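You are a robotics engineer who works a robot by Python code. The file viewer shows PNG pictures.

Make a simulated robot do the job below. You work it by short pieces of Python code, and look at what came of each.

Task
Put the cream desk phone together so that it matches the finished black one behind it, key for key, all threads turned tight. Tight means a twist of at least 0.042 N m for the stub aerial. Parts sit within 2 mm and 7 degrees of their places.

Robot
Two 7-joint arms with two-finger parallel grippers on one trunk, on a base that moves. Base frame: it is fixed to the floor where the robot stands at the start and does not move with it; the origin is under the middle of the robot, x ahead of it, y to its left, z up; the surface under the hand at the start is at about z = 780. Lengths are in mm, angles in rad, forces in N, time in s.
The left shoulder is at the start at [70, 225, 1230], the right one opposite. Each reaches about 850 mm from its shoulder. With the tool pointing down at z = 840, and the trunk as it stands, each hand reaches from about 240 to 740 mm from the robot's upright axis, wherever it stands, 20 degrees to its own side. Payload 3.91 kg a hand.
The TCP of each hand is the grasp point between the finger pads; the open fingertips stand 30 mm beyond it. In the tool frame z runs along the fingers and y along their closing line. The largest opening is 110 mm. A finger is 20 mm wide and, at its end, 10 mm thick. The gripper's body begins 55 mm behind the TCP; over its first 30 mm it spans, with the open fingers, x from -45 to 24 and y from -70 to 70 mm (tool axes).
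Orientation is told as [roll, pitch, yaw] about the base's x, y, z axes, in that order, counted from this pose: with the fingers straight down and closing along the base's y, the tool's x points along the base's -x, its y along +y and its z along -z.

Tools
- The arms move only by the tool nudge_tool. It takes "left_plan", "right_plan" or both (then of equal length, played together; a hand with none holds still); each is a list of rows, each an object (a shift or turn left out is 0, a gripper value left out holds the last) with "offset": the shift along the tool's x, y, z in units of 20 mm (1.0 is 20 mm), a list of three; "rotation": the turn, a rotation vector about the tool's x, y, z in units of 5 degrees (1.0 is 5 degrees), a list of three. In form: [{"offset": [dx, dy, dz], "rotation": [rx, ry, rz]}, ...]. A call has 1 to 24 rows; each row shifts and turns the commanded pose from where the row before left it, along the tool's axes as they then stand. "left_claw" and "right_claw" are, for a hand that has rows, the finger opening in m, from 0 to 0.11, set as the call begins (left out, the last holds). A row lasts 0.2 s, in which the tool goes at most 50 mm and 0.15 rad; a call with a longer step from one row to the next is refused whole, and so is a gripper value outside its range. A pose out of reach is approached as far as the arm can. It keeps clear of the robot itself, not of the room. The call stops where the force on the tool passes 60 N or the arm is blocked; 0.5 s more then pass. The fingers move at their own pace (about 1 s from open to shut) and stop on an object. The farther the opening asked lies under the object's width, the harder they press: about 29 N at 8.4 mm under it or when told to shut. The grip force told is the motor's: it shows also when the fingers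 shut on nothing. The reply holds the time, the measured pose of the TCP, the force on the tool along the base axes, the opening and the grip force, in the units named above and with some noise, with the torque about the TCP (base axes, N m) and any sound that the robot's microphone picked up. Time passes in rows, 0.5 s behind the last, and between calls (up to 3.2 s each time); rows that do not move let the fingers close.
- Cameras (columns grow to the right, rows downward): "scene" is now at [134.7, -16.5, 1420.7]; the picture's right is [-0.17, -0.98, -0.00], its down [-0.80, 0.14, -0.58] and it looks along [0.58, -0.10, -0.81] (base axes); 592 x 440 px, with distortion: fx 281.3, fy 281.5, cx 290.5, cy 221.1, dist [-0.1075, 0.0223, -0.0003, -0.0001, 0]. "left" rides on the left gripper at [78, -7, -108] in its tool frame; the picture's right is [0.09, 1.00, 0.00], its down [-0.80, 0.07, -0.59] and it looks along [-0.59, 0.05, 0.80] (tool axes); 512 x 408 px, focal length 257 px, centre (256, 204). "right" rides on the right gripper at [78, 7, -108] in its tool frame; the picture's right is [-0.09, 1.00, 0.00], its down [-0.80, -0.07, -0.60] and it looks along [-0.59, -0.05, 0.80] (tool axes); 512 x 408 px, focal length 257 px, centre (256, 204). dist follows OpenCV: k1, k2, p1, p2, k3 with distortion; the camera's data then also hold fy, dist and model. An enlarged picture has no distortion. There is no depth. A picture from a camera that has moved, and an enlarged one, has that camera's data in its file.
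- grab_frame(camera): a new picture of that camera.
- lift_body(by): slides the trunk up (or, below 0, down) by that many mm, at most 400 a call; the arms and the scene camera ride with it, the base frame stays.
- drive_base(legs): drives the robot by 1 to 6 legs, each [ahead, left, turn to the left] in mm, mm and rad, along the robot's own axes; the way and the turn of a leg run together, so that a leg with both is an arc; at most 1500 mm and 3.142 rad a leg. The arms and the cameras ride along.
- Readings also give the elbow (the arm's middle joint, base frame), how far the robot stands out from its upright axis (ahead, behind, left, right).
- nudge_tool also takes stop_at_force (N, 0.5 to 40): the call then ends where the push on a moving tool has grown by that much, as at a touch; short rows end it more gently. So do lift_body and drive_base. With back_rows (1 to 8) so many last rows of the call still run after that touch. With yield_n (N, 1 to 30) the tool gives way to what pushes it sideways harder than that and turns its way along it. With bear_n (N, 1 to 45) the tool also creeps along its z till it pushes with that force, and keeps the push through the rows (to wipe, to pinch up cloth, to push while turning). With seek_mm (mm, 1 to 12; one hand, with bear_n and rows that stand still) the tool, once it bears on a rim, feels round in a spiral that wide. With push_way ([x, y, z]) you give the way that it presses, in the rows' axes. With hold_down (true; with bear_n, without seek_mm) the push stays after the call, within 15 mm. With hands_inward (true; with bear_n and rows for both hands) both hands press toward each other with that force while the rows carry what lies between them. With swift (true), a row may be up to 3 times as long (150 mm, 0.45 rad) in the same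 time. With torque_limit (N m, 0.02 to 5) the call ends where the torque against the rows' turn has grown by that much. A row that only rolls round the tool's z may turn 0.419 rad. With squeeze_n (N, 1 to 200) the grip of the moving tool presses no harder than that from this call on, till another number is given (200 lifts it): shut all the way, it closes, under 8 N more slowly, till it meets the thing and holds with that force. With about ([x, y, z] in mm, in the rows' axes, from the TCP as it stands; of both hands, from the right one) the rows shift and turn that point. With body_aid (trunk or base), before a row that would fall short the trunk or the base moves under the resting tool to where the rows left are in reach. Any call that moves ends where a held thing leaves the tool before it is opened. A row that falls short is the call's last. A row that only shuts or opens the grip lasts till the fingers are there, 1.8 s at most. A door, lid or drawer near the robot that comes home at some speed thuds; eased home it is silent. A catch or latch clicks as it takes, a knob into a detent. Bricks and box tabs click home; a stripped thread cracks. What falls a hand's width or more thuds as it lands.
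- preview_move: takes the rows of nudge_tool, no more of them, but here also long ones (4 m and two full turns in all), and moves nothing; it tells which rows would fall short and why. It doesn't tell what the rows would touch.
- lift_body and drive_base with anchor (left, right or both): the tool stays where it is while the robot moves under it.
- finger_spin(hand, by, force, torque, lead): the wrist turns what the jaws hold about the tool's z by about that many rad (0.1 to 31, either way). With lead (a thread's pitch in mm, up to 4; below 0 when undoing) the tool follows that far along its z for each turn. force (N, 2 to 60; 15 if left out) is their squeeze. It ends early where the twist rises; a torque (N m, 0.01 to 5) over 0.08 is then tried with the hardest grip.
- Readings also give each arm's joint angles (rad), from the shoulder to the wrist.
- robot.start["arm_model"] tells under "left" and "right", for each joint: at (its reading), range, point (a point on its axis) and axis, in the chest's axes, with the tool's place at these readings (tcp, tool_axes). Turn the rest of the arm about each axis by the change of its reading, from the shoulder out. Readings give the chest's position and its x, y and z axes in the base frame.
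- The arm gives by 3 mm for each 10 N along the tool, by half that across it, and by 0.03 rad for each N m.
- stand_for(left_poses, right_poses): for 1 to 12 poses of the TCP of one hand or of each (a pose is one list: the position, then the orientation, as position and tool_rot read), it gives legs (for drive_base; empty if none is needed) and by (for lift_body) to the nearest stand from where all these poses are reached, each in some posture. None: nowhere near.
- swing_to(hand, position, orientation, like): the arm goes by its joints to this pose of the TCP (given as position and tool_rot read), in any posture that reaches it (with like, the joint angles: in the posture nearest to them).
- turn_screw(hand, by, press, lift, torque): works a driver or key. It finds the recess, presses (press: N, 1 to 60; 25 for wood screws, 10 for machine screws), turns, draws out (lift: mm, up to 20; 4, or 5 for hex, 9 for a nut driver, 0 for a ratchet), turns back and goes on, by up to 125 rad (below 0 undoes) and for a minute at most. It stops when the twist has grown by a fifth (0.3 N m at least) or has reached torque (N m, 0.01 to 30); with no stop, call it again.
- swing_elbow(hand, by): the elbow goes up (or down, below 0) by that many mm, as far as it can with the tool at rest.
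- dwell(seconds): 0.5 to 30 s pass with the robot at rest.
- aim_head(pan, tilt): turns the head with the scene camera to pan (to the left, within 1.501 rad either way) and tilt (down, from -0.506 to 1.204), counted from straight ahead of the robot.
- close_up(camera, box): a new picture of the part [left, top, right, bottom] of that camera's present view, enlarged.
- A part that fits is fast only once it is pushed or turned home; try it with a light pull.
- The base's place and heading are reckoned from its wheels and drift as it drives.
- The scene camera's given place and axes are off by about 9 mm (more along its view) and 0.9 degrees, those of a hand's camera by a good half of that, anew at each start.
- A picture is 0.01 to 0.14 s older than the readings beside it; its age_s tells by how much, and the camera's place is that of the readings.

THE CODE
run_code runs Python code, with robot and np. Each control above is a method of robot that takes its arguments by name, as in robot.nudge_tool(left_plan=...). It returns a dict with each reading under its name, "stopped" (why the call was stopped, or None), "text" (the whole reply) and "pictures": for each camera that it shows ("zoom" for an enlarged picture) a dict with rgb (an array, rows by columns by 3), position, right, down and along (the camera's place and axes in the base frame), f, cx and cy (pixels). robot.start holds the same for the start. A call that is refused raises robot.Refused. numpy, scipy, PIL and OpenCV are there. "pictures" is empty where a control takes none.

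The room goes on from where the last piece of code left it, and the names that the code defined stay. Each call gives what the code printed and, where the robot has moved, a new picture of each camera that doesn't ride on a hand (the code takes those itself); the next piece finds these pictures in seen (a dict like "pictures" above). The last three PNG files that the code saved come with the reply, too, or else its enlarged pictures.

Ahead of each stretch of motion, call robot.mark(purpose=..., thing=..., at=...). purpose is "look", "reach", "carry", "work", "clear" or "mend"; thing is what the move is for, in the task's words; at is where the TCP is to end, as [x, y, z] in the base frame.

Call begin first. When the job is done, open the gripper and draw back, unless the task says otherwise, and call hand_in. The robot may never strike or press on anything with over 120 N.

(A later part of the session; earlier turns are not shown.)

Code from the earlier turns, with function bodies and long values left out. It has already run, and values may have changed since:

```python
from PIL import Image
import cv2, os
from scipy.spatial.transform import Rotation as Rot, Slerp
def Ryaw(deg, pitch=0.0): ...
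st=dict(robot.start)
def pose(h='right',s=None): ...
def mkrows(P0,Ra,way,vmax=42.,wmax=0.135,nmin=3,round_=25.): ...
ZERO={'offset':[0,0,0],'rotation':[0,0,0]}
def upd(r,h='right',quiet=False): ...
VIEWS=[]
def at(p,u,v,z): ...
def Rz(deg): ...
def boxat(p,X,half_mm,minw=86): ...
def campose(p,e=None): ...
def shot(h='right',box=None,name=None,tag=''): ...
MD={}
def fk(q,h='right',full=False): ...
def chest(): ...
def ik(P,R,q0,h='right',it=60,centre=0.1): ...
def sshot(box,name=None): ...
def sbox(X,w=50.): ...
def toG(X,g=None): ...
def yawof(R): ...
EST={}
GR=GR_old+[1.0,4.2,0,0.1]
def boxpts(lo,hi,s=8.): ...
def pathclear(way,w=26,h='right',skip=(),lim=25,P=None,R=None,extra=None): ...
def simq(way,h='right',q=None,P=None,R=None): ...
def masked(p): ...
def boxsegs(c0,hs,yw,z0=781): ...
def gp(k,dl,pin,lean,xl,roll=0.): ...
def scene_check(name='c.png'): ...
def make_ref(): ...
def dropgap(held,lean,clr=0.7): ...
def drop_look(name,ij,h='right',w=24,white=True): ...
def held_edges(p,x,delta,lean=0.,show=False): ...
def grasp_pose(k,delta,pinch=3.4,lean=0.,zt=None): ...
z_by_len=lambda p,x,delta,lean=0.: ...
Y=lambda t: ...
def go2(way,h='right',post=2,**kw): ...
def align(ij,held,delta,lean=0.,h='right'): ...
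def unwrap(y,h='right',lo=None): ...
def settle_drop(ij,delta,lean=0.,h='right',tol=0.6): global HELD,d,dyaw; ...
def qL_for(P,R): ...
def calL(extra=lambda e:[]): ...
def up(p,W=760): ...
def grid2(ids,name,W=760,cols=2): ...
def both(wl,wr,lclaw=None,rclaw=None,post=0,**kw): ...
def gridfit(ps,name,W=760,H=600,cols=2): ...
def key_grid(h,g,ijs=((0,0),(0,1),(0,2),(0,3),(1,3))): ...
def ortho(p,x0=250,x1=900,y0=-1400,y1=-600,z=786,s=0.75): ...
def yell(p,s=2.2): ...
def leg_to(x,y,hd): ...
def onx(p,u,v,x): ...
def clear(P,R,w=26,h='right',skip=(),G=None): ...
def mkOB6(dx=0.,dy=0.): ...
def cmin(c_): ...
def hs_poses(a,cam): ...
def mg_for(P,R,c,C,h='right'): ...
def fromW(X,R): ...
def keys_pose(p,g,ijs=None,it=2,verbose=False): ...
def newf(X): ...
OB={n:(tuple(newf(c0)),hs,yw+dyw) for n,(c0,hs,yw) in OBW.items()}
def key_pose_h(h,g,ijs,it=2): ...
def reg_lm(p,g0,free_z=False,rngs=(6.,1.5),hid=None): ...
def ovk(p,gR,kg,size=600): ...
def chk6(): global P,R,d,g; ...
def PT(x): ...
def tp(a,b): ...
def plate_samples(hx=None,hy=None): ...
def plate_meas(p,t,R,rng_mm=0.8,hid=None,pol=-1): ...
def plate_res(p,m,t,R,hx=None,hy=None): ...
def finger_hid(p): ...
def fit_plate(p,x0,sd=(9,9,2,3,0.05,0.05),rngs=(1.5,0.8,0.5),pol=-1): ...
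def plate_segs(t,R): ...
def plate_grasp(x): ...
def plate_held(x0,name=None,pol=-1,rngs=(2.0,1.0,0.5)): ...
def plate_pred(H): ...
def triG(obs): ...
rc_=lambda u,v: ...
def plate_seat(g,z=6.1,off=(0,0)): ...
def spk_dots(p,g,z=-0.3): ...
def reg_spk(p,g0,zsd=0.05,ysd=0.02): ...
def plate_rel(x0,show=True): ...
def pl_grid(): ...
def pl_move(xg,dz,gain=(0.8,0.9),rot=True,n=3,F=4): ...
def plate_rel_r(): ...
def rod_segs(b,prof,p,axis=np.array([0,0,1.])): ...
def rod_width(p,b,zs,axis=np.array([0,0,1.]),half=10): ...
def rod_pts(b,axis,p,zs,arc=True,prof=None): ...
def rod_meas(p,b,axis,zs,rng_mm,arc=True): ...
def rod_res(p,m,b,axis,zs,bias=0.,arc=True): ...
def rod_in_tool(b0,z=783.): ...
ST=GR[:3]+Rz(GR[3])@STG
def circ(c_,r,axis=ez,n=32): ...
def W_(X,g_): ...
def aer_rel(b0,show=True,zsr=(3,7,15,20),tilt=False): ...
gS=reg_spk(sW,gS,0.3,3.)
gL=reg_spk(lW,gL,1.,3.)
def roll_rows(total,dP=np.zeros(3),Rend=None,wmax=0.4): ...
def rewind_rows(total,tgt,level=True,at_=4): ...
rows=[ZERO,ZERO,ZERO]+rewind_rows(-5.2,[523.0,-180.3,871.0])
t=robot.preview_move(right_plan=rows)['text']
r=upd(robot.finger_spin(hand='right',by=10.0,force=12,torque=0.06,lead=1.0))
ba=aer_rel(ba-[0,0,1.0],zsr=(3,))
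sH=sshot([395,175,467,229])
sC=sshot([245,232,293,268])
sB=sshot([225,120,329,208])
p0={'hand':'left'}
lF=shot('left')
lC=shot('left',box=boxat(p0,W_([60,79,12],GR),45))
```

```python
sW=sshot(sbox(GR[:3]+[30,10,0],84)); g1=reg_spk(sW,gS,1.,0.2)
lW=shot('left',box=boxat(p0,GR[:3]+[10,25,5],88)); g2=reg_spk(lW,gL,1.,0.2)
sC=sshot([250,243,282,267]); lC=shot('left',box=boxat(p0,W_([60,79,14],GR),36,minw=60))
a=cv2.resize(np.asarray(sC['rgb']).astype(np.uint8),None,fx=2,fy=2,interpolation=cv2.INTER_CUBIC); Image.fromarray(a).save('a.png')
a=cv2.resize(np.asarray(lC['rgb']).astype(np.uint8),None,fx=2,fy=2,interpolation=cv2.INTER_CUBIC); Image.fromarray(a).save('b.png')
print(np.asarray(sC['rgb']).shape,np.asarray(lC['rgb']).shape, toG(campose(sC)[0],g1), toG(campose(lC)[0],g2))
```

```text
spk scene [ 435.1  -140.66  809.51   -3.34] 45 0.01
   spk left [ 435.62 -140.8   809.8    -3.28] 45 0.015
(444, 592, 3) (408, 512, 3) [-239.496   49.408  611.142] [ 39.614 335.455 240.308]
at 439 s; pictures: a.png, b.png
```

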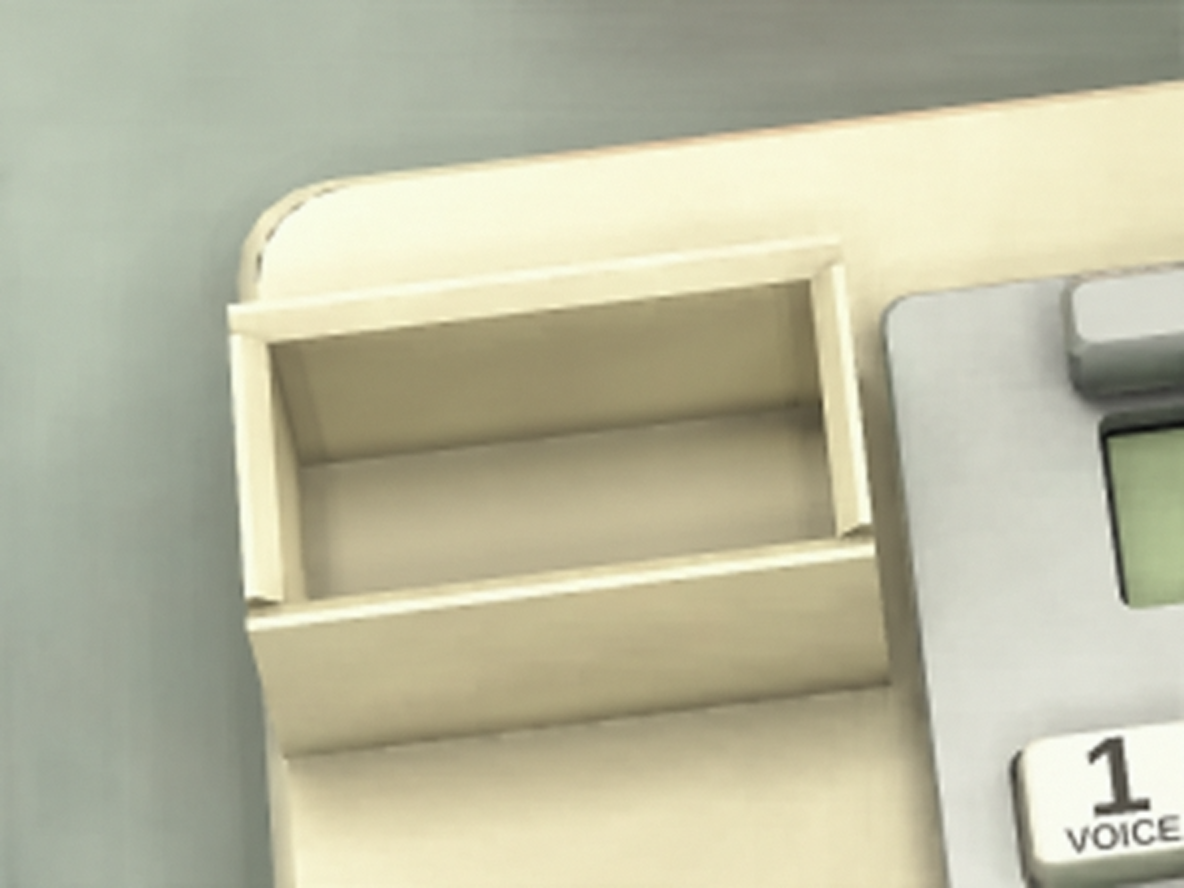

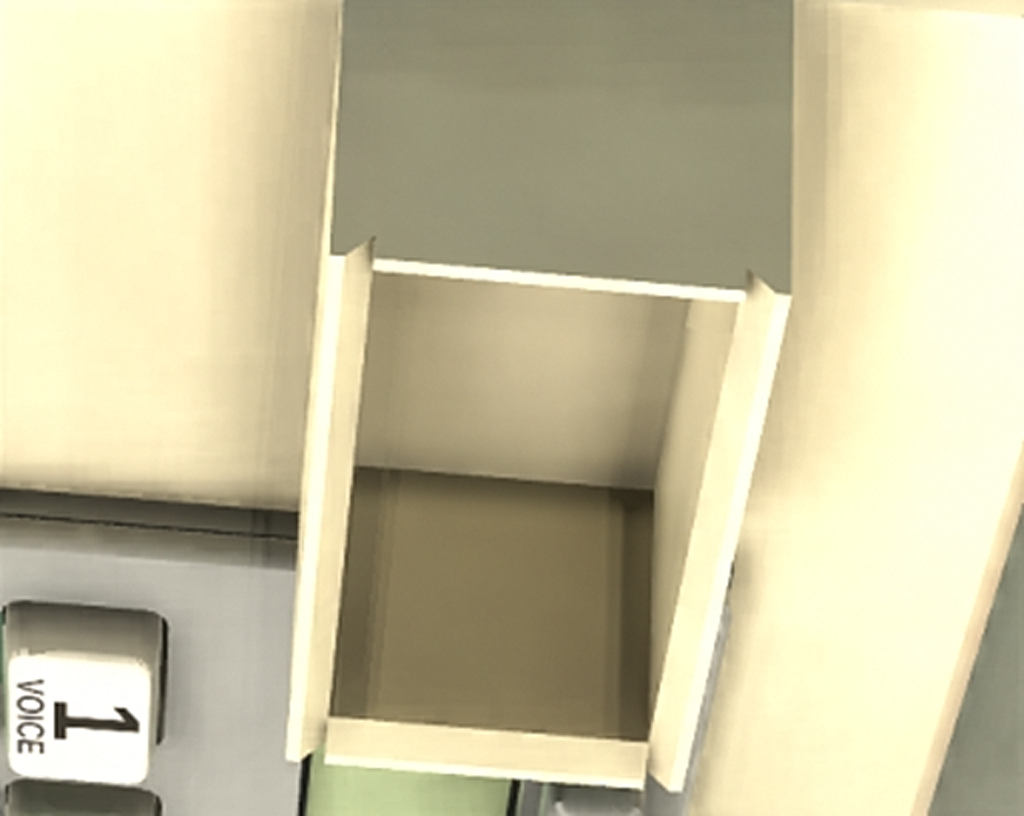

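```python
def gpt(p,g_,u,v,z=0):
    return toG(at(p,u,v,g_[2]+z),g_)
def tg(a,b):
    return triG([(sC,g1,gpt(sC,g1,a[0]/2-.25,a[1]/2-.25)),(lC,g2,gpt(lC,g2,b[0]/2-.25,b[1]/2-.25))])
for n,a,b in [('inner far-right top',(810,280),(648,743)),('floor far-right',(824,403),(653,490)),('rim near-left',(247,624),(332,256)),('rim near-right',(874,547),(288,755)),('rim far-left',(229,307),(790,297)),('rim far-right',(838,240),(684,786))]:
    print(n,tg(a,b))
for n,a in [('foot near-left',(288,758)),('foot near-right',(888,683)),('floor far-left',(298,467)),('floor far right',(820,403))]:
    print(n,gpt(sC,g1,a[0]/2-.25,a[1]/2-.25).round(2))
for z in (20,21,22,23): print(z,'inner top far-left',gpt(sC,g1,269/2-.25,343/2-.25,z).round(2),'far-right',gpt(sC,g1,810/2-.25,280/2-.25,z).round(2),'| L near-right',gpt(lC,g2,329/2-.25,716/2-.25,z).round(2),'far-right',gpt(lC,g2,648/2-.25,743/2-.25,z).round(2))
print('L floor',gpt(lC,g2,355/2,467/2).round(2),gpt(lC,g2,653/2,490/2).round(2))
sH=sshot([401,184,461,229]); a=cv2.resize(np.asarray(sH['rgb']).astype(np.uint8),None,fx=2.5,fy=2.5,interpolation=cv2.INTER_CUBIC); Image.fromarray(a).save('a.png')
sB=sshot([222,122,302,212]); a=cv2.resize(np.asarray(sB['rgb']).astype(np.uint8),None,fx=2,fy=2,interpolation=cv2.INTER_CUBIC); Image.fromarray(a).save('b.png'); print(a.shape)
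```

```text
inner far-right top (array([72.23, 54.96, 23.5 ]), [0.16, 0.16])
floor far-right (array([72.25, 55.15, -0.22]), [0.01, 0.01])
rim near-left (array([ 44.88, 104.75,  25.67]), [0.04, 0.04])
rim near-right (array([44.96, 52.1 , 25.37]), [0.24, 0.24])
rim far-left (array([ 75.19, 104.63,  25.47]), [0.18, 0.18])
rim far-right (array([75.27, 52.13, 24.9 ]), [0.38, 0.38])
foot near-left [ 44.25 104.33   0.  ]
foot near-right [44.46 52.22  0.  ]
floor far-left [ 71.99 101.86   0.  ]
floor far right [72.17 55.5   0.  ]
20 inner top far-left [ 73.99 101.94  20.  ] far-right [73.91 55.03 20.  ] | L near-right [47.81 50.41 20.  ] far-right [72.9 50.3 20. ]
21 inner top far-left [ 73.46 101.86  21.  ] far-right [73.38 55.02 21.  ] | L near-right [47.77 51.71 21.  ] far-right [72.75 51.6  21.  ]
22 inner top far-left [ 72.93 101.77  22.  ] far-right [72.85 55.01 22.  ] | L near-right [47.73 53.   22.  ] far-right [72.6  52.89 22.  ]
23 inner top far-left [ 72.4  101.68  23.  ] far-right [72.32 55.   23.  ] | L near-right [47.7  54.29 23.  ] far-right [72.45 54.18 23.  ]
L floor [48.72 55.08  0.  ] [72.28 55.34  0.  ]
(888, 1184, 3)
at 439 s; pictures: a.png, b.png
```

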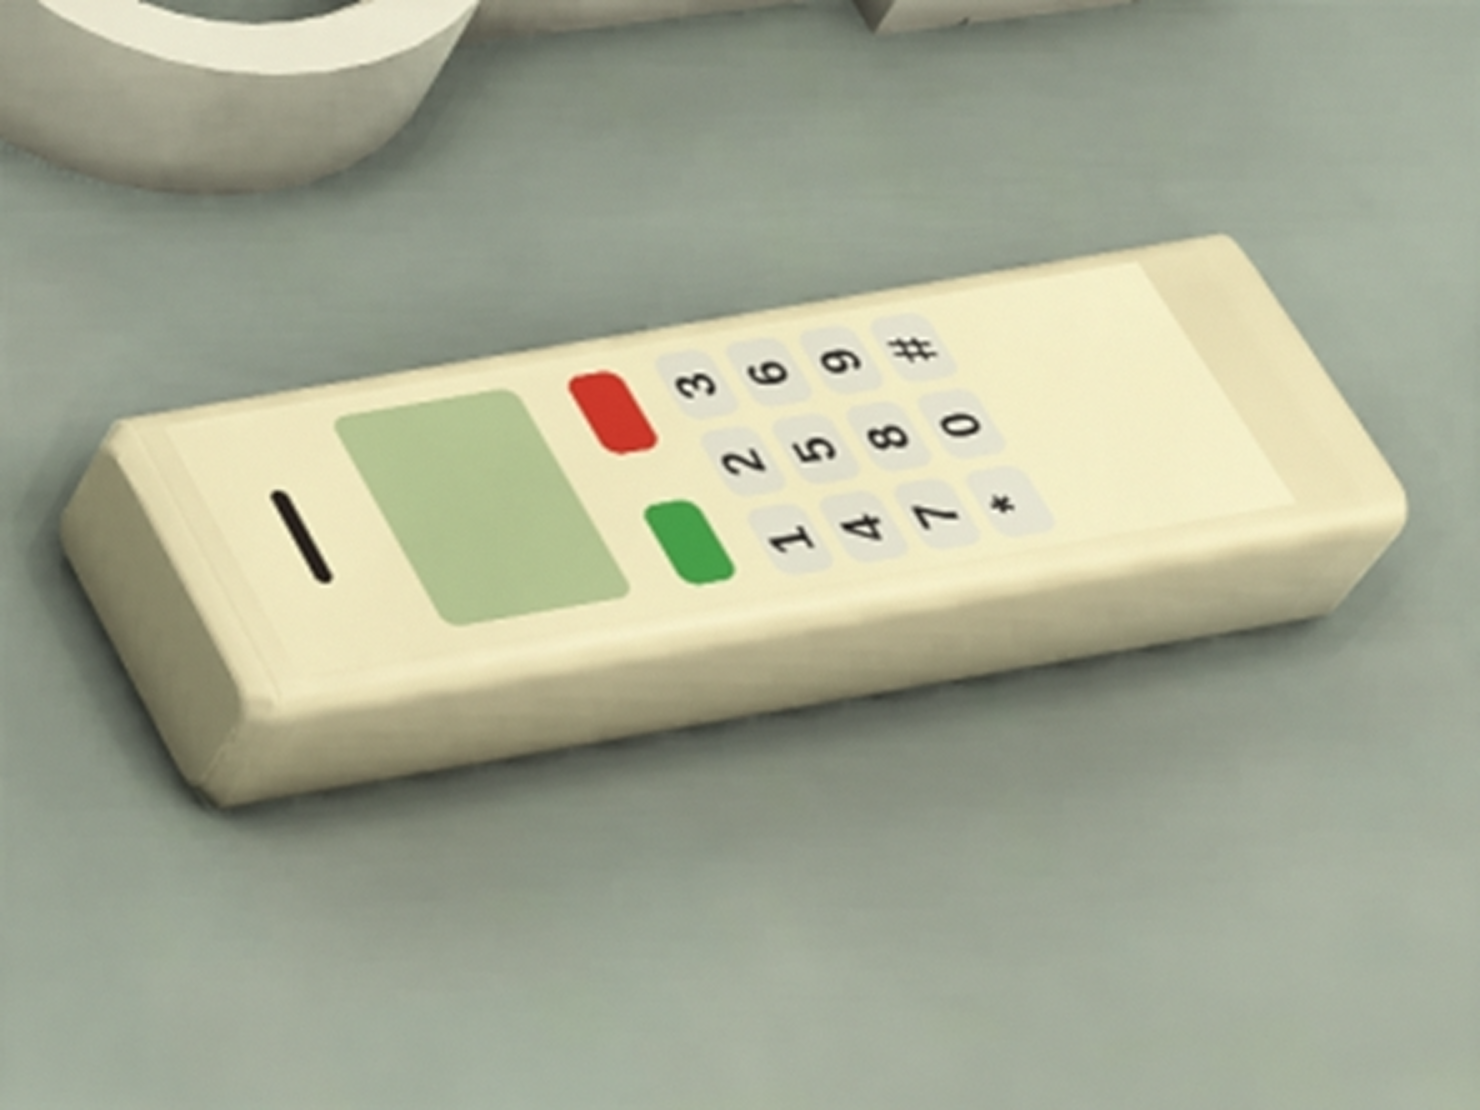

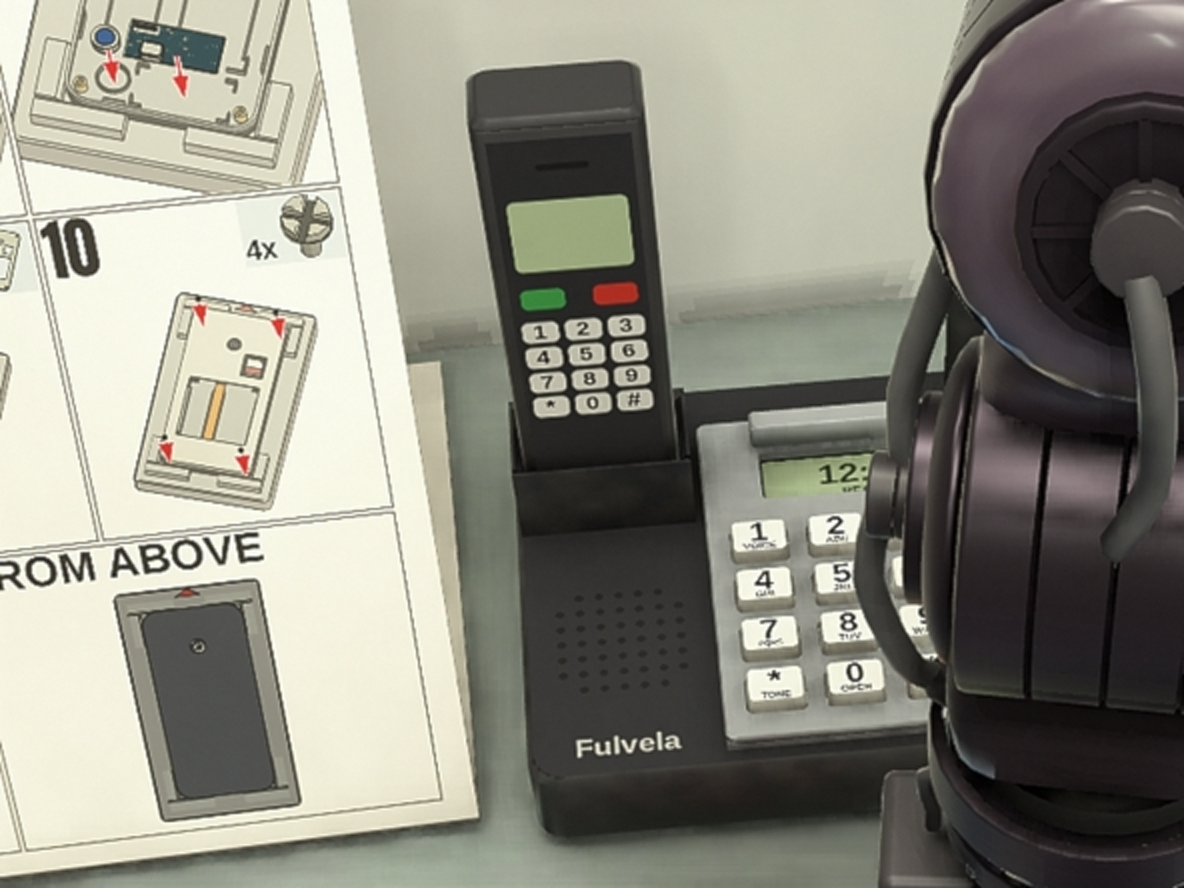

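```python
CRG=np.array([59.92,78.45,0.])
def px(u,v,s=2.5): return ((u+0.5)/s-0.5,(v+0.5)/s-0.5)
for z in (801,804):
    print(z)
    for n,(u,v) in dict(dec_far_bot=(1139,262),dec_near_bot=(1296,503),dec_far_top=(165,424),slot_far=(277,492),slot_near=(328,581),red=(613,412),green=(689,542),k3=(696,384),k1=(790,540),kh=(913,349),ks=(1010,502),disp=(484,506)).items():
        print('  ',n,at(sH,*px(u,v),z).round(1))
for n,(u,v) in dict(b1=(225,806),b2=(1325,616),b3=(62,535)).items(): print(n,at(sH,*px(u,v),781.5).round(1))
print(campose(sH)[0], OB['handset'], OB['ring'], OB['eye'], OB['block'],OB['barm'],OB['foot'],OB['sock'])
print([ (i,v.get('tag'),v['hand'],v['t']) for i,v in enumerate(VIEWS) if 'h' in str(v.get('tag','')).lower()][:30], len(VIEWS))
```

```text
801
   dec_far_bot [ 606.8 -611.4  801. ]
   dec_near_bot [ 568.8 -611.5  801. ]
   dec_far_top [ 606.1 -483.2  801. ]
   slot_far [ 593.8 -492.1  801. ]
   slot_near [ 580.1 -492.5  801. ]
   red [ 597.4 -537.3  801. ]
   green [ 577.3 -537.3  801. ]
   k3 [ 599.5 -549.1  801. ]
   k1 [ 575.3 -549.3  801. ]
   kh [ 599.4 -577.6  801. ]
   ks [ 575.5 -577.9  801. ]
   disp [ 587.  -515.6  801. ]
804
   dec_far_bot [ 604.8 -608.8  804. ]
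   dec_near_bot [ 567.  -608.9  804. ]
   dec_far_top [ 604.1 -481.2  804. ]
   slot_far [ 591.9 -490.1  804. ]
   slot_near [ 578.3 -490.4  804. ]
   red [ 595.5 -535.1  804. ]
   green [ 575.5 -535.1  804. ]
   k3 [ 597.5 -546.9  804. ]
   k1 [ 573.4 -547.   804. ]
   kh [ 597.5 -575.2  804. ]
   ks [ 573.7 -575.5  804. ]
   disp [ 585.2 -513.5  804. ]
b1 [ 563.  -479.   781.5]
b2 [ 563.8 -622.9  781.5]
b3 [ 605.1 -476.2  781.5]
[ 198.89   -77.394 1420.647] ((np.float64(584.4128358179917), np.float64(-550.2644674586475), np.float64(780.0)), (25, 78, 24), np.float64(1.258588910244018)) ((np.float64(699.0776552448394), np.float64(-518.9018115900072), np.float64(780.0)), (32, 32, 26), np.float64(1.258588910244018)) ((np.float64(635.7498634716163), np.float64(-823.366244306092), np.float64(922.0)), (32, 52, 44), np.float64(-1.741411089755982)) ((np.float64(693.9350032835155), np.float64(-649.0461665609574), np.float64(780.0)), (27, 29, 32), np.float64(-1.741411089755982)) ((np.float64(696.572223525813), np.float64(-586.9732653125575), np.float64(780.0)), (18, 36, 22), np.float64(-1.741411089755982)) ((np.float64(696.186028111847), np.float64(-797.0324256772086), np.float64(780.0)), (38, 74, 6), np.float64(-1.741411089755982)) ((np.float64(698.2408199321451), np.float64(-753.9769053508296), np.float64(780.0)), (21, 24, 30), np.float64(-1.741411089755982))
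[(19, 'h1', 'right', 9.9), (20, 'h1', 'right', 9.9), (21, 'h1', 'right', 9.9), (22, 'h1', 'right', 9.9), (23, 'h1', 'right', 9.9), (29, 'h2', 'right', 11.6), (30, 'h2', 'right', 11.6), (31, 'h2', 'right', 11.6), (32, 'h2', 'right', 11.6), (33, 'h2', 'right', 11.6), (34, 'h2', 'right', 11.6), (35, 'h3', 'right', 13.4), (36, 'h3', 'right', 13.4), (37, 'h3', 'right', 13.4), (38, 'h3x', 'right', 18.2), (39, 'h5', 'right', 18.2), (40, 'h5', 'right', 18.2), (41, 'h5', 'right', 18.2), (42, 'h4', 'right', 19.9), (43, 'h4', 'right', 19.9), (44, 'h4', 'right', 19.9), (45, 'h4', 'right', 19.9), (46, 'h4', 'right', 19.9), (47, 'h4', 'right', 19.9), (54, 'held', 'right', 28.2), (57, 'held', 'right', 31.3), (59, 'held', 'right', 32.6), (63, 'held', 'right', 37.4), (65, 'held', 'right', 40.8), (67, 'held', 'right', 42.2)] 513
at 439 s; pictures: none, as the robot has not moved
```

```python
HL,HW,HT=150.,45.,23.
Hp=np.array([585.3,-549.5,781+HT/2]); HR=Rz(0.2)
GN=(np.array(g1)+np.array(g2))/2; GN[2]=810; print(GN)
HRq=Rz(GN[3])@np.array([[0,0,-1],[-1,0,0],[0,1,0.]]); Hq=W_(CRG+[0,0,HL/2],GN); print(Hq,np.linalg.det(HRq))
def grip_h(a,d=42.,low=3.0):
    Rk=Ryaw(270,-a); tip_z=-HT/2+low+10*np.sin(np.radians(a))
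    # point of the finger axis at mid thickness lies d from the top end
    m=np.array([0,HL/2-d,0.]); tip=m+Rk[:,2]*(tip_z/Rk[2,2]); return tip-30*Rk[:,2],Rk
print(grip_h(45))
def simway(way,q,P,R,h='right',dz=0):
    c,C=chest(); c=c+[0,0,dz]; P=P.copy(); rg=MD[h]['rg']; mins=np.ones(7)*9; emax=0; Q=[]
    for r_ in mkrows(P,R,way,vmax=25,wmax=0.1):
        P=P+R@np.array(r_['offset'])*20; R=R@Rot.from_rotvec(np.radians(np.array(r_['rotation'])*5)).as_matrix()
        q,e,mg=ik(C.T@(P-c),C.T@R,q,h,it=10,centre=0.03); mins=np.minimum(mins,np.minimum(q-rg[:,0],rg[:,1]-q)); emax=max(emax,e); Q.append(q)
    return q,P,R,mins.round(2),round(emax,1),np.array(Q)
P,R=pose('right'); q0=np.array(st['right_joint angles'])
for a in (30,35,40,45,50,55):
    t_,Rk=grip_h(a); Pk=Hp+HR@t_; Rk_=HR@Rk; Pq=Hq+HRq@t_; Rq=HRq@Rk
    way=[(P+[0,0,85],R),(P+[20,-100,110],Ryaw(170,-a*0.3)),(Pk-Rk_[:,2]*80,Rk_),(Pk,Rk_)]
    q,P1,R1,m1,e1,_=simway(way,q0,P,R)
    way2=[(Pk+[0,0,40],Rk_),(np.array([480,-300,1030]),None),(Pq+[0,0,60],Rq),(Pq,Rq)]
    q2,P2,R2,m2,e2,_=simway(way2,q,P1,R1)
    print(a,Pk.round(0),q.round(2),m1.min(),e1,'|',Pq.round(0),q2.round(2),m2,e2)
```

```text
[ 435.362 -140.73   810.      -3.307]
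[499.708 -65.868 885.   ] 1.0000000000000002
(array([ 0.   , 52.784, 19.784]), array([[ 0.   ,  1.   , -0.   ],
       [ 0.707, -0.   , -0.707],
       [-0.707,  0.   , -0.707]]))
30 [ 585. -504.  815.] [ 1.48  1.17 -2.09  1.48 -1.26 -0.41 -2.5 ] 0.02 0.0 | [477. -65. 931.] [-1.15  2.57  0.83  2.26 -1.47 -0.71  2.08] [0.   0.   0.35 0.   0.   1.3  0.5 ] 350.9
35 [ 585. -501.  814.] [ 1.48  1.1  -2.15  1.46 -1.31 -0.45 -2.41] 0.01 0.0 | [478. -65. 933.] [ 1.99 -0.4  -2.39  2.17 -1.47 -0.46  1.4 ] [0.27 0.   0.   0.   0.   1.5  0.59] 60.0
40 [ 585. -499.  813.] [ 1.49  1.01 -2.21  1.43 -1.35 -0.47 -2.32] 0.0 0.0 | [479. -65. 936.] [ 2.04 -0.33 -2.35  2.2  -1.39 -0.46  1.28] [0.31 0.07 0.   0.   0.   1.54 0.69] 41.1
45 [ 585. -497.  812.] [ 1.49  0.92 -2.29  1.4  -1.39 -0.46 -2.23] 0.0 0.3 | [480. -65. 938.] [ 2.07 -0.21 -2.32  2.22 -1.31 -0.44  1.14] [0.36 0.19 0.   0.   0.   1.55 0.78] 21.1
50 [ 585. -495.  811.] [ 1.47  0.82 -2.36  1.35 -1.42 -0.44 -2.14] 0.0 6.2 | [481. -65. 940.] [ 2.07 -0.08 -2.28  2.23 -1.27 -0.42  0.99] [0.41 0.33 0.   0.   0.   1.57 0.86] 13.1
55 [ 585. -492.  809.] [ 1.45  0.72 -2.42  1.3  -1.45 -0.41 -2.07] 0.0 24.5 | [483. -65. 942.] [ 2.05  0.06 -2.23  2.23 -1.25 -0.39  0.85] [0.44 0.46 0.   0.06 0.   1.6  0.94] 21.6
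at 439 s; pictures: none, as the robot has not moved
```

```python
from scipy.optimize import minimize
rgR=MD['right']['rg']
def marg(q,rg=rgR): return np.minimum(q-rg[:,0],rg[:,1]-q)
def manifold(P,R,c,C,q0,h='right',n=60,ds=0.06):
    Pc,Rc=C.T@(np.array(P,float)-c),C.T@R
    def solve(q):
        for k in range(25):
            p,Rt,J,_=fk(q,h,True); e=np.r_[Pc-p,200*Rot.from_matrix(Rc@Rt.T).as_rotvec()]
            if np.linalg.norm(e)<0.05: return q,J
            dq=J.T@np.linalg.solve(J@J.T+4*np.eye(6),e); q=q+dq*min(1,0.5/np.abs(dq).max())
        return None,None
    q,J=solve(np.array(q0,float))
    if q is None: return np.zeros((0,7))
    out=[q]; n0=np.linalg.svd(J)[2][-1]
    for s in(1,-1):
        qq=q.copy(); nv=n0*s; L=[]
        for i in range(n):
            qq,JJ=solve(qq+nv*ds)
            if qq is None: break
            v=np.linalg.svd(JJ)[2][-1]; nv=v*np.sign(v@nv); L.append(qq)
            if marg(qq,MD[h]['rg']).min()<-0.8: break
        out=out+L if s==1 else L[::-1]+out
    return np.array(out)
def bestq(P,R,c,C,q0,h='right'):
    M=manifold(P,R,c,C,q0,h)
    if not len(M): return -9,np.array(q0)
    m=np.array([marg(q,MD[h]['rg']).min() for q in M]); i=m.argmax(); return round(m[i],2),M[i]
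c,C=chest()
for dz in (0,-60,60,120):
  for a in (30,40,45,50,55):
    t_,Rk=grip_h(a); Pk=Hp+HR@t_; Rk_=HR@Rk; Pq=Hq+HRq@t_; Rq=HRq@Rk; cc=c+[0,0,dz]
    m1,q1=bestq(Pk,Rk_,cc,C,[1.48,1.0,-2.2,1.4,-1.3,-0.45,-2.3]); m2,q2=bestq(Pq,Rq,cc,C,[2.0,0,-2.2,2.2,-1.2,-0.4,1.0]); m3,q3=bestq(Pq+[0,0,40],Rq,cc,C,q2)
    print(dz,a,m1,q1.round(2),'|',m2,q2.round(2),m3)
```

```text
0 30 0.25 [ 1.6   1.13 -2.28  1.49 -1.21 -0.35 -2.46] | -0.13 [ 1.91 -0.51 -2.43  2.13 -1.6  -0.47  1.52] -0.09
0 40 0.17 [ 1.59  0.96 -2.39  1.45 -1.28 -0.38 -2.27] | 0.07 [ 2.04 -0.32 -2.35  2.2  -1.4  -0.46  1.28] 0.11
0 45 0.13 [ 1.55  0.88 -2.41  1.41 -1.34 -0.4  -2.19] | 0.16 [ 2.1  -0.24 -2.33  2.23 -1.27 -0.42  1.15] 0.21
0 50 0.09 [ 1.52  0.78 -2.46  1.37 -1.38 -0.38 -2.11] | 0.25 [ 2.13 -0.13 -2.32  2.24 -1.19 -0.39  1.02] 0.22
0 55 0.05 [ 1.49  0.68 -2.51  1.31 -1.42 -0.35 -2.04] | 0.28 [ 2.1   0.02 -2.27  2.23 -1.19 -0.36  0.87] 0.23
-60 30 0.13 [ 1.89  1.18 -2.44  1.61 -1.33 -0.31 -2.44] | -0.06 [ 2.2  -0.47 -2.27  2.28 -1.51 -0.33  1.46] 0.01
-60 40 0.06 [ 1.83  1.01 -2.5   1.59 -1.38 -0.34 -2.26] | 0.13 [ 2.31 -0.27 -2.23  2.33 -1.3  -0.3   1.22] 0.13
-60 45 0.04 [ 1.78  0.93 -2.51  1.57 -1.43 -0.36 -2.18] | 0.18 [ 2.3  -0.14 -2.21  2.33 -1.26 -0.28  1.09] 0.14
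-60 50 0.01 [ 1.75  0.83 -2.56  1.53 -1.45 -0.34 -2.09] | 0.19 [ 2.26  0.01 -2.17  2.32 -1.27 -0.26  0.95] 0.15
-60 55 -0.04 [ 1.69  0.75 -2.56  1.49 -1.5  -0.34 -2.03] | 0.2 [ 2.24  0.12 -2.15  2.31 -1.24 -0.21  0.82] 0.18
60 30 0.37 [ 1.35  1.05 -2.16  1.33 -1.1  -0.37 -2.49] | -0.14 [ 1.68 -0.54 -2.59  1.95 -1.61 -0.57  1.53] -0.14
60 40 0.28 [ 1.36  0.88 -2.28  1.27 -1.19 -0.41 -2.31] | 0.03 [ 1.8  -0.35 -2.47  2.04 -1.43 -0.59  1.29] 0.05
60 45 0.23 [ 1.34  0.79 -2.34  1.22 -1.24 -0.4  -2.23] | 0.13 [ 1.85 -0.25 -2.42  2.08 -1.34 -0.58  1.15] 0.15
60 50 0.17 [ 1.32  0.69 -2.39  1.16 -1.28 -0.38 -2.16] | 0.19 [ 1.86 -0.12 -2.37  2.1  -1.28 -0.57  0.99] 0.22
60 55 0.12 [ 1.27  0.61 -2.41  1.07 -1.34 -0.38 -2.11] | 0.24 [ 1.86  0.01 -2.32  2.11 -1.22 -0.54  0.84] 0.27
120 30 0.47 [ 1.15  0.93 -2.08  1.13 -0.98 -0.35 -2.53] | -0.15 [ 1.45 -0.53 -2.72  1.73 -1.6  -0.67  1.48] -0.14
120 40 0.38 [ 1.13  0.78 -2.16  1.03 -1.09 -0.41 -2.39] | 0.0 [ 1.57 -0.34 -2.56  1.86 -1.44 -0.72  1.23] 0.03
120 45 0.32 [ 1.12  0.68 -2.22  0.96 -1.14 -0.41 -2.32] | 0.08 [ 1.59 -0.19 -2.46  1.89 -1.38 -0.75  1.06] 0.11
120 50 0.27 [ 1.09  0.58 -2.28  0.87 -1.19 -0.39 -2.26] | 0.16 [ 1.61 -0.06 -2.39  1.93 -1.3  -0.74  0.89] 0.17
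120 55 0.26 [ 0.69  0.68 -1.28  0.76 -1.21 -1.15 -2.74] | 0.23 [ 1.62  0.06 -2.33  1.95 -1.24 -0.71  0.73] 0.23
at 439 s; pictures: none, as the robot has not moved
```

```python
def longrows(way,P,R):
    rows=[]
    for Pn,Rn in way:
        rows.append({'offset':(R.T@(np.array(Pn)-P)/20).tolist(),'rotation':(np.degrees(Rot.from_matrix(R.T@Rn).as_rotvec())/5).tolist()}); P,R=np.array(Pn,float),Rn
    return rows
def slerp2(Ra,Rb,t): return Ra@Rot.from_rotvec(t*Rot.from_matrix(Ra.T@Rb).as_rotvec()).as_matrix()
P,R=pose('right'); print(yawof(R))
for a in (40,45,48,52):
    t_,Rk=grip_h(a); Pk=Hp+HR@t_; Rk_=HR@Rk; Pq=Hq+HRq@t_; Rq=HRq@Rk
    way=[(P+[0,0,85],R),(P+[20,-110,110],Ryaw(170,-a*0.3)),(Pk-Rk_[:,2]*90,Rk_),(Pk,Rk_),(Pk+[0,0,50],Rk_),(np.array([470,-330,1000]),slerp2(Rk_,Rq,0.6)),(Pq+[-40,-60,70],Rq),(Pq+[0,0,40],Rq),(Pq,Rq),(Pq-Rq[:,2]*90,Rq)]
    print(a,np.degrees(Rot.from_matrix(Rk_.T@Rq).magnitude()),robot.preview_move(right_plan=longrows(way,P,R))['text'])
```

```text
76.72019468494425
40 122.04521376770874 right hand would fall short: row 6, 7, 8, 9, 10 (row 6: joint 3, 5 at its end (1 is at the shoulder); short by 128.0 mm and 0.663 rad; the last pose is in reach with the trunk moved by 100.0 mm; with body_aid the robot looks for a place from which the rows are in reach)
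45 122.04521376770874 right hand would fall short: row 6, 7, 8, 9, 10 (row 6: joint 3, 5 at its end (1 is at the shoulder); short by 137.0 mm and 0.716 rad; the last pose is in reach with the trunk moved by 50.0 mm; with body_aid the robot looks for a place from which the rows are in reach)
48 122.04521376770877 right hand would fall short: row 3, 6, 7, 8, 9, 10 (row 3: joint 3, 5 at its end (1 is at the shoulder); short by 62.0 mm and 0.628 rad; the last pose is in reach with the trunk moved by 50.0 mm; with body_aid the robot looks for a place from which the rows are in reach)
52 122.04521376770874 right hand would fall short: row 3, 6, 7, 8, 10 (row 3: joint 3, 5 at its end (1 is at the shoulder); short by 86.0 mm and 0.873 rad; the last pose is in reach with the trunk moved by 50.0 mm; with body_aid the robot looks for a place from which the rows are in reach)
at 439 s; pictures: scene
```

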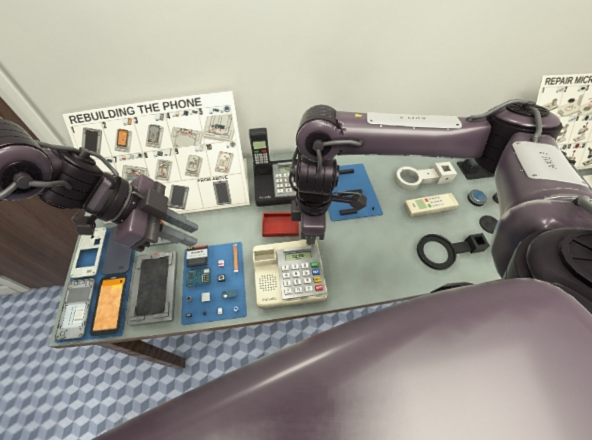

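```python
def wfk(q,c,C,h='right'):
    p,Rt=fk(q,h); return c+C@p,C@Rt
def describe(R):
    z=R[:,2]; return f"tilt {np.degrees(np.arccos(-z[2])):.0f} toward {np.degrees(np.arctan2(z[1],z[0])):.0f}"
a=45; t_,Rk=grip_h(a); Pk=Hp+HR@t_; Rk_=HR@Rk; Pq=Hq+HRq@t_; Rq=HRq@Rk
c,C=chest()
for dz in (0,40):
    cc=c+[0,0,dz]
    m1,q1=bestq(Pk+[0,0,40],Rk_,cc,C,[1.48,1.0,-2.2,1.4,-1.3,-0.45,-2.3]); m2,q2=bestq(Pq+[0,0,40],Rq,cc,C,[2.0,0,-2.2,2.2,-1.2,-0.4,1.0]); print(dz,m1,q1.round(2),m2,q2.round(2))
    for t in np.linspace(0,1,9):
        q=q1+(q2-q1)*t; p,Rt=wfk(q,cc,C); bot=p+Rt@(Rk.T@(np.array([0,-HL/2,0])-t_)); print('  ',round(t,2),p.round(0),describe(Rt),'bottom',bot.round(0))
print(MD['right']['pt'], MD['right']['tcp'])
```

```text
0 0.07 [ 1.7   0.91 -2.48  1.52 -1.4  -0.37 -2.18] 0.21 [ 2.25 -0.18 -2.26  2.3  -1.25 -0.32  1.12]
   0.0 [ 585. -497.  852.] tilt 45 toward -90 bottom [ 586. -625.  833.]
   0.12 [ 620. -408.  871.] tilt 41 toward -76 bottom [ 617. -533.  838.]
   0.25 [ 636. -323.  895.] tilt 39 toward -61 bottom [ 631. -441.  843.]
   0.38 [ 634. -246.  919.] tilt 39 toward -47 bottom [ 631. -352.  846.]
   0.5 [ 617. -180.  942.] tilt 40 toward -34 bottom [ 618. -270.  849.]
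   0.62 [ 588. -127.  959.] tilt 41 toward -23 bottom [ 595. -197.  850.]
   0.75 [553. -91. 971.] tilt 42 toward -15 bottom [ 565. -137.  851.]
   0.88 [515. -70. 977.] tilt 44 toward -8 bottom [531. -93. 850.]
   1.0 [480. -65. 978.] tilt 45 toward -3 bottom [500. -66. 850.]
40 0.13 [ 1.55  0.88 -2.41  1.41 -1.34 -0.4  -2.19] 0.16 [ 2.1  -0.24 -2.33  2.23 -1.27 -0.42  1.15]
   0.0 [ 585. -497.  852.] tilt 45 toward -90 bottom [ 586. -625.  833.]
   0.12 [ 616. -404.  866.] tilt 41 toward -76 bottom [ 613. -529.  833.]
   0.25 [ 629. -317.  886.] tilt 39 toward -62 bottom [ 624. -436.  834.]
   0.38 [ 626. -240.  908.] tilt 38 toward -48 bottom [ 621. -347.  836.]
   0.5 [ 608. -174.  929.] tilt 39 toward -36 bottom [ 607. -265.  838.]
   0.62 [ 580. -123.  948.] tilt 40 toward -25 bottom [ 585. -194.  840.]
   0.75 [547. -88. 962.] tilt 42 toward -16 bottom [ 557. -136.  842.]
   0.88 [512. -69. 972.] tilt 43 toward -9 bottom [527. -93. 846.]
   1.0 [480. -65. 978.] tilt 45 toward -3 bottom [500. -66. 850.]
[[  65.4 -152.8    0.7]
 [  65.4 -222.8    0.9]
 [  64.9 -306.6   33.6]
 [  83.8 -502.5  109.6]
 [ 352.2 -413.7   68.2]
 [ 363.  -435.4   -2.8]
 [ 363.3 -435.6  -57.8]] [ 364.2 -435.9 -192.8]
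at 439 s; pictures: none, as the robot has not moved
```

```python
OB['aerial']=((523.,-180.3,810.),(8,8,102),0.)
OB['handset']=((585.3,-549.5,780.),(23,75,24),0.2)
print({k:(np.round(v[0]).tolist(),v[1],round(float(v[2]),1)) for k,v in OB.items() if k in('black','blackhs','blackaer','cradle','phone','keys','ridge','stud','driver','mirror')})
def hs_pts(t_,Rk): return (boxpts([-HW/2,-HL/2,-HT/2],[HW/2,HL/2,HT/2])-t_)@Rk
def plan(a,dz=0,n=4,up=25):
    t_,Rk=grip_h(a); Pk=Hp+HR@t_; Rk_=HR@Rk; Pq=Hq+HRq@t_; Rq=HRq@Rk; c,C=chest(); cc=c+[0,0,dz]
    P,R=pose('right'); P=P+[0,0,dz]
    m0,q0=bestq(P+[0,0,max(0,85-dz)],R,cc,C,st['right_joint angles'])
    Pa=Pk-Rk_[:,2]*45+[0,0,25]
    ma,qa=bestq(Pa,Rk_,cc,C,[1.48,1.0,-2.2,1.4,-1.3,-0.45,-2.3])
    m1,q1=bestq(Pk+[0,0,30],Rk_,cc,C,[1.48,1.0,-2.2,1.4,-1.3,-0.45,-2.3]); m2,q2=bestq(Pq+[0,0,45],Rq,cc,C,[2.0,0,-2.2,2.2,-1.2,-0.4,1.0])
    w1=[(P+[0,0,max(0,85-dz)],R)]+[wfk(q0+(qa-q0)*t,cc,C) for t in(0.33,0.66)]+[(Pa,Rk_),(Pk,Rk_)]
    w2=[(Pk+[0,0,30],Rk_)]
    for t in np.linspace(0,1,n+2)[1:-1]:
        p,Rt=wfk(q1+(q2-q1)*t,cc,C); w2.append((p+[0,0,up*np.sin(np.pi*t)],Rt))
    w2+=[(Pq+[0,0,45],Rq),(Pq,Rq),(Pq-Rq[:,2]*60+[0,0,10],Rq)]
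    print(a,dz,'margins',m0,ma,m1,m2)
    return w1,w2,t_,Rk
for a in (42,45,48):
    w1,w2,t_,Rk=plan(a); print(robot.preview_move(right_plan=longrows(w1+w2,*pose('right')))['text'])
w1,w2,t_,Rk=plan(45)
for p,Rt in w1+w2: print(p.round(0),describe(Rt))
print(cmin(pathclear(w1[1:],w=62,P=w1[0][0],R=w1[0][1],lim=0)))
print(cmin(pathclear(w2[:-2],w=45,P=w1[-1][0],R=w1[-1][1],skip=('handset',),extra=hs_pts(t_,Rk),lim=0)))
```

```text
{'black': ([764.0, -123.0, 780.0], (75, 88, 55), -2.7), 'blackhs': ([801.0, -67.0, 780.0], (30, 30, 190), -2.7), 'blackaer': ([819.0, -189.0, 780.0], (10, 10, 140), 1.3), 'cradle': ([500.0, -65.0, 780.0], (17, 28, 56), -3.4), 'phone': ([459.0, -115.0, 780.0], (76, 84, 31), -3.4), 'keys': ([452.0, -142.0, 780.0], (62, 50, 40), -3.3), 'stud': ([523.0, -186.0, 780.0], (7, 7, 43), 1.3), 'mirror': ([586.0, -710.0, 780.0], (21, 21, 20), 11.3), 'driver': ([636.0, 184.0, 780.0], (12, 12, 112), 1.3), 'ridge': ([505.0, -145.0, 780.0], (4, 34, 45), -3.3)}
42 0 margins 0.3 0.05 0.1 0.16
right hand would fall short: row 13 (row 13: the arm would meet the robot's body; short by 31.0 mm and 0.0 rad; the last pose is in reach with the trunk moved by 50.0 mm; with body_aid the robot looks for a place from which the rows are in reach)
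45 0 margins 0.3 0.03 0.09 0.2
right hand would fall short: row 13 (row 13: the arm would meet the robot's body; short by 18.0 mm and 0.0 rad; the last pose is in reach with the trunk moved by 50.0 mm; with body_aid the robot looks for a place from which the rows are in reach)
48 0 margins 0.3 0.01 0.06 0.21
every row is in reach
45 0 margins 0.3 0.03 0.09 0.2
[ 523. -181.  954.] tilt 0 toward -65
[ 564. -262.  910.] tilt 13 toward -80
[ 583. -360.  879.] tilt 28 toward -86
[ 585. -465.  869.] tilt 45 toward -90
[ 585. -497.  812.] tilt 45 toward -90
[ 585. -497.  842.] tilt 45 toward -90
[ 632. -353.  891.] tilt 39 toward -67
[ 631. -227.  942.] tilt 38 toward -44
[ 593. -133.  978.] tilt 40 toward -25
[537. -78. 990.] tilt 42 toward -11
[480. -65. 983.] tilt 45 toward -3
[480. -65. 938.] tilt 45 toward -3
[438. -62. 990.] tilt 45 toward -3
   clearance {}
{'handset': 8, 'ring': 33, 'aerial': 14}
   clearance {}
{'cradle': 19, 'phone': 44, 'keys': 36, 'ring': 41, 'ridge': 36, 'aerial': 26}
at 439 s; pictures: scene
```

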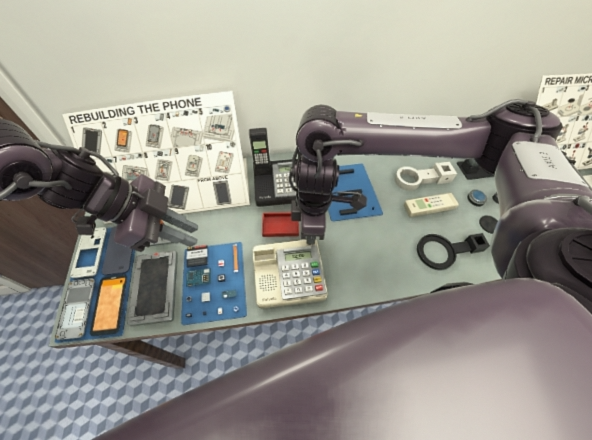

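```python
for dz in (50,65,82):
    for a in (46,48,50,52): plan(a,dz)
c,C=chest()
def elbow(q,c,C,h='right'): return c+C@fk(q,h,True)[3][3]
for dz,a in ((0,45),(0,48),(82,48),(82,50)):
    t_,Rk=grip_h(a); Pq=Hq+HRq@t_; Rq=HRq@Rk; cc=c+[0,0,dz]
    for Pp in (Pq,Pq-Rq[:,2]*60+[0,0,10]):
        m2,q2=bestq(Pp,Rq,cc,C,[2.0,0,-2.2,2.2,-1.2,-0.4,1.0]); J=fk(q2,'right',True)[3]; print(dz,a,m2,q2.round(2),'elbow (chest)',J[3].round(0),'wrist',J[5].round(0))
```

```text
46 50 margins 0.34 0.09 0.15 0.18
48 50 margins 0.34 0.07 0.14 0.21
50 50 margins 0.34 0.06 0.11 0.25
52 50 margins 0.34 0.04 0.1 0.26
46 65 margins 0.35 0.1 0.18 0.17
48 65 margins 0.35 0.1 0.15 0.21
50 65 margins 0.35 0.08 0.14 0.22
52 65 margins 0.35 0.05 0.12 0.25
46 82 margins 0.36 0.13 0.2 0.16
48 82 margins 0.36 0.12 0.18 0.19
50 82 margins 0.36 0.09 0.17 0.2
52 82 margins 0.36 0.08 0.14 0.23
0 45 0.16 [ 2.1  -0.24 -2.33  2.23 -1.27 -0.42  1.15] elbow (chest) [ 320. -137.  136.] wrist [ 266.  -47. -163.]
0 45 0.13 [ 2.3  -0.28 -2.12  2.38 -1.32 -0.21  1.28] elbow (chest) [ 283. -124.  184.] wrist [ 225.  -34. -111.]
0 48 0.22 [ 2.12 -0.18 -2.32  2.23 -1.22 -0.4   1.07] elbow (chest) [ 322. -155.  143.] wrist [ 273.  -50. -155.]
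0 48 0.13 [ 2.29 -0.18 -2.11  2.38 -1.3  -0.2   1.19] elbow (chest) [ 291. -153.  186.] wrist [ 235.  -37. -100.]
82 48 0.15 [ 1.76 -0.15 -2.41  2.03 -1.32 -0.64  1.03] elbow (chest) [ 357. -164.   43.] wrist [ 273.  -50. -237.]
82 48 0.09 [ 1.99 -0.31 -2.3   2.22 -1.34 -0.42  1.26] elbow (chest) [ 327. -117.  105.] wrist [ 235.  -37. -182.]
82 50 0.17 [ 1.77 -0.11 -2.4   2.04 -1.28 -0.62  0.97] elbow (chest) [ 359. -175.   48.] wrist [ 279.  -51. -231.]
82 50 0.14 [ 2.01 -0.26 -2.29  2.23 -1.3  -0.41  1.2 ] elbow (chest) [ 329. -132.  112.] wrist [ 242.  -39. -176.]
at 439 s; pictures: none, as the robot has not moved
```

```python
P,R=pose('right')
robot.mark(purpose='clear',thing='stub aerial',at=(P+[0,0,82]).round(1).tolist())
r=upd(robot.lift_body(by=82)); EST.pop('right',None); EST.pop('left',None)
print(st['chest position'],st['left_position'])
sW=sshot(sbox(GR[:3]+[30,10,0],76)); g1=reg_spk(sW,gS,1.,0.2); sS=sshot(sbox(ST+[0,0,40],70))
p0={'hand':'left'}; p0['TP'],p0['TR']=pose('left'); lW=shot('left',box=boxat(p0,GR[:3]+[10,25,5],88)); g2=reg_spk(lW,gL,1.,0.2)
lS=shot('left',box=boxat(p0,ST+[0,0,10],40)); pr=shot('right')
gridfit([sW,sS,lW,lS,pr],'a.png',W=640,H=500,cols=3)
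```

```text
t 440.5 right [523.7, -181.3, 950.9] [-0.23  0.29 76.72] w 18.9 grip 0.1 F [0.4, 0.2, -0.6] q [ 1.2   0.92 -1.46  1.92 -1.47 -0.28  1.47] STOP: None
[77.5, -80.2, 1319.0] [488.7, 72.0, 1084.9]
   spk scene [ 434.86 -140.64  809.8    -3.34] 45 0.01
code206:3: RuntimeWarning: divide by zero encountered in divide
  S=10; im=rect(p,g,z,-24,24,52,102,s=S).astype(np.float32).mean(2); bg=ndi.median_filter(im,41); dk=np.clip((bg-im)/bg-0.15,0,None); lab,n=ndi.label(dk>0.12); out=[]
code206:3: RuntimeWarning: invalid value encountered in divide
  S=10; im=rect(p,g,z,-24,24,52,102,s=S).astype(np.float32).mean(2); bg=ndi.median_filter(im,41); dk=np.clip((bg-im)/bg-0.15,0,None); lab,n=ndi.label(dk>0.12); out=[]
code206:13: RuntimeWarning: Mean of empty slice.
  s=least_squares(lambda x:np.r_[((prj(p,X@Rz(x[3]).T+x[:3])-U)/sc/0.05).ravel(),(x[2]-g0[2])/zsd,(x[3]-g0[3])/ysd],g,loss='soft_l1'); print('   spk',p['hand'],s.x.round(2),kp.sum(),round(float(np.abs(s.fun[:-2]).mean())*0.05,3)); return s.x
numpy/_core/_methods.py:144: RuntimeWarning: invalid value encountered in scalar divide
  ret = ret.dtype.type(ret / rcount)
   spk left [ 435.7  -140.96  809.53   -3.18] 0 nan
at 441 s; pictures: scene, a.png
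```

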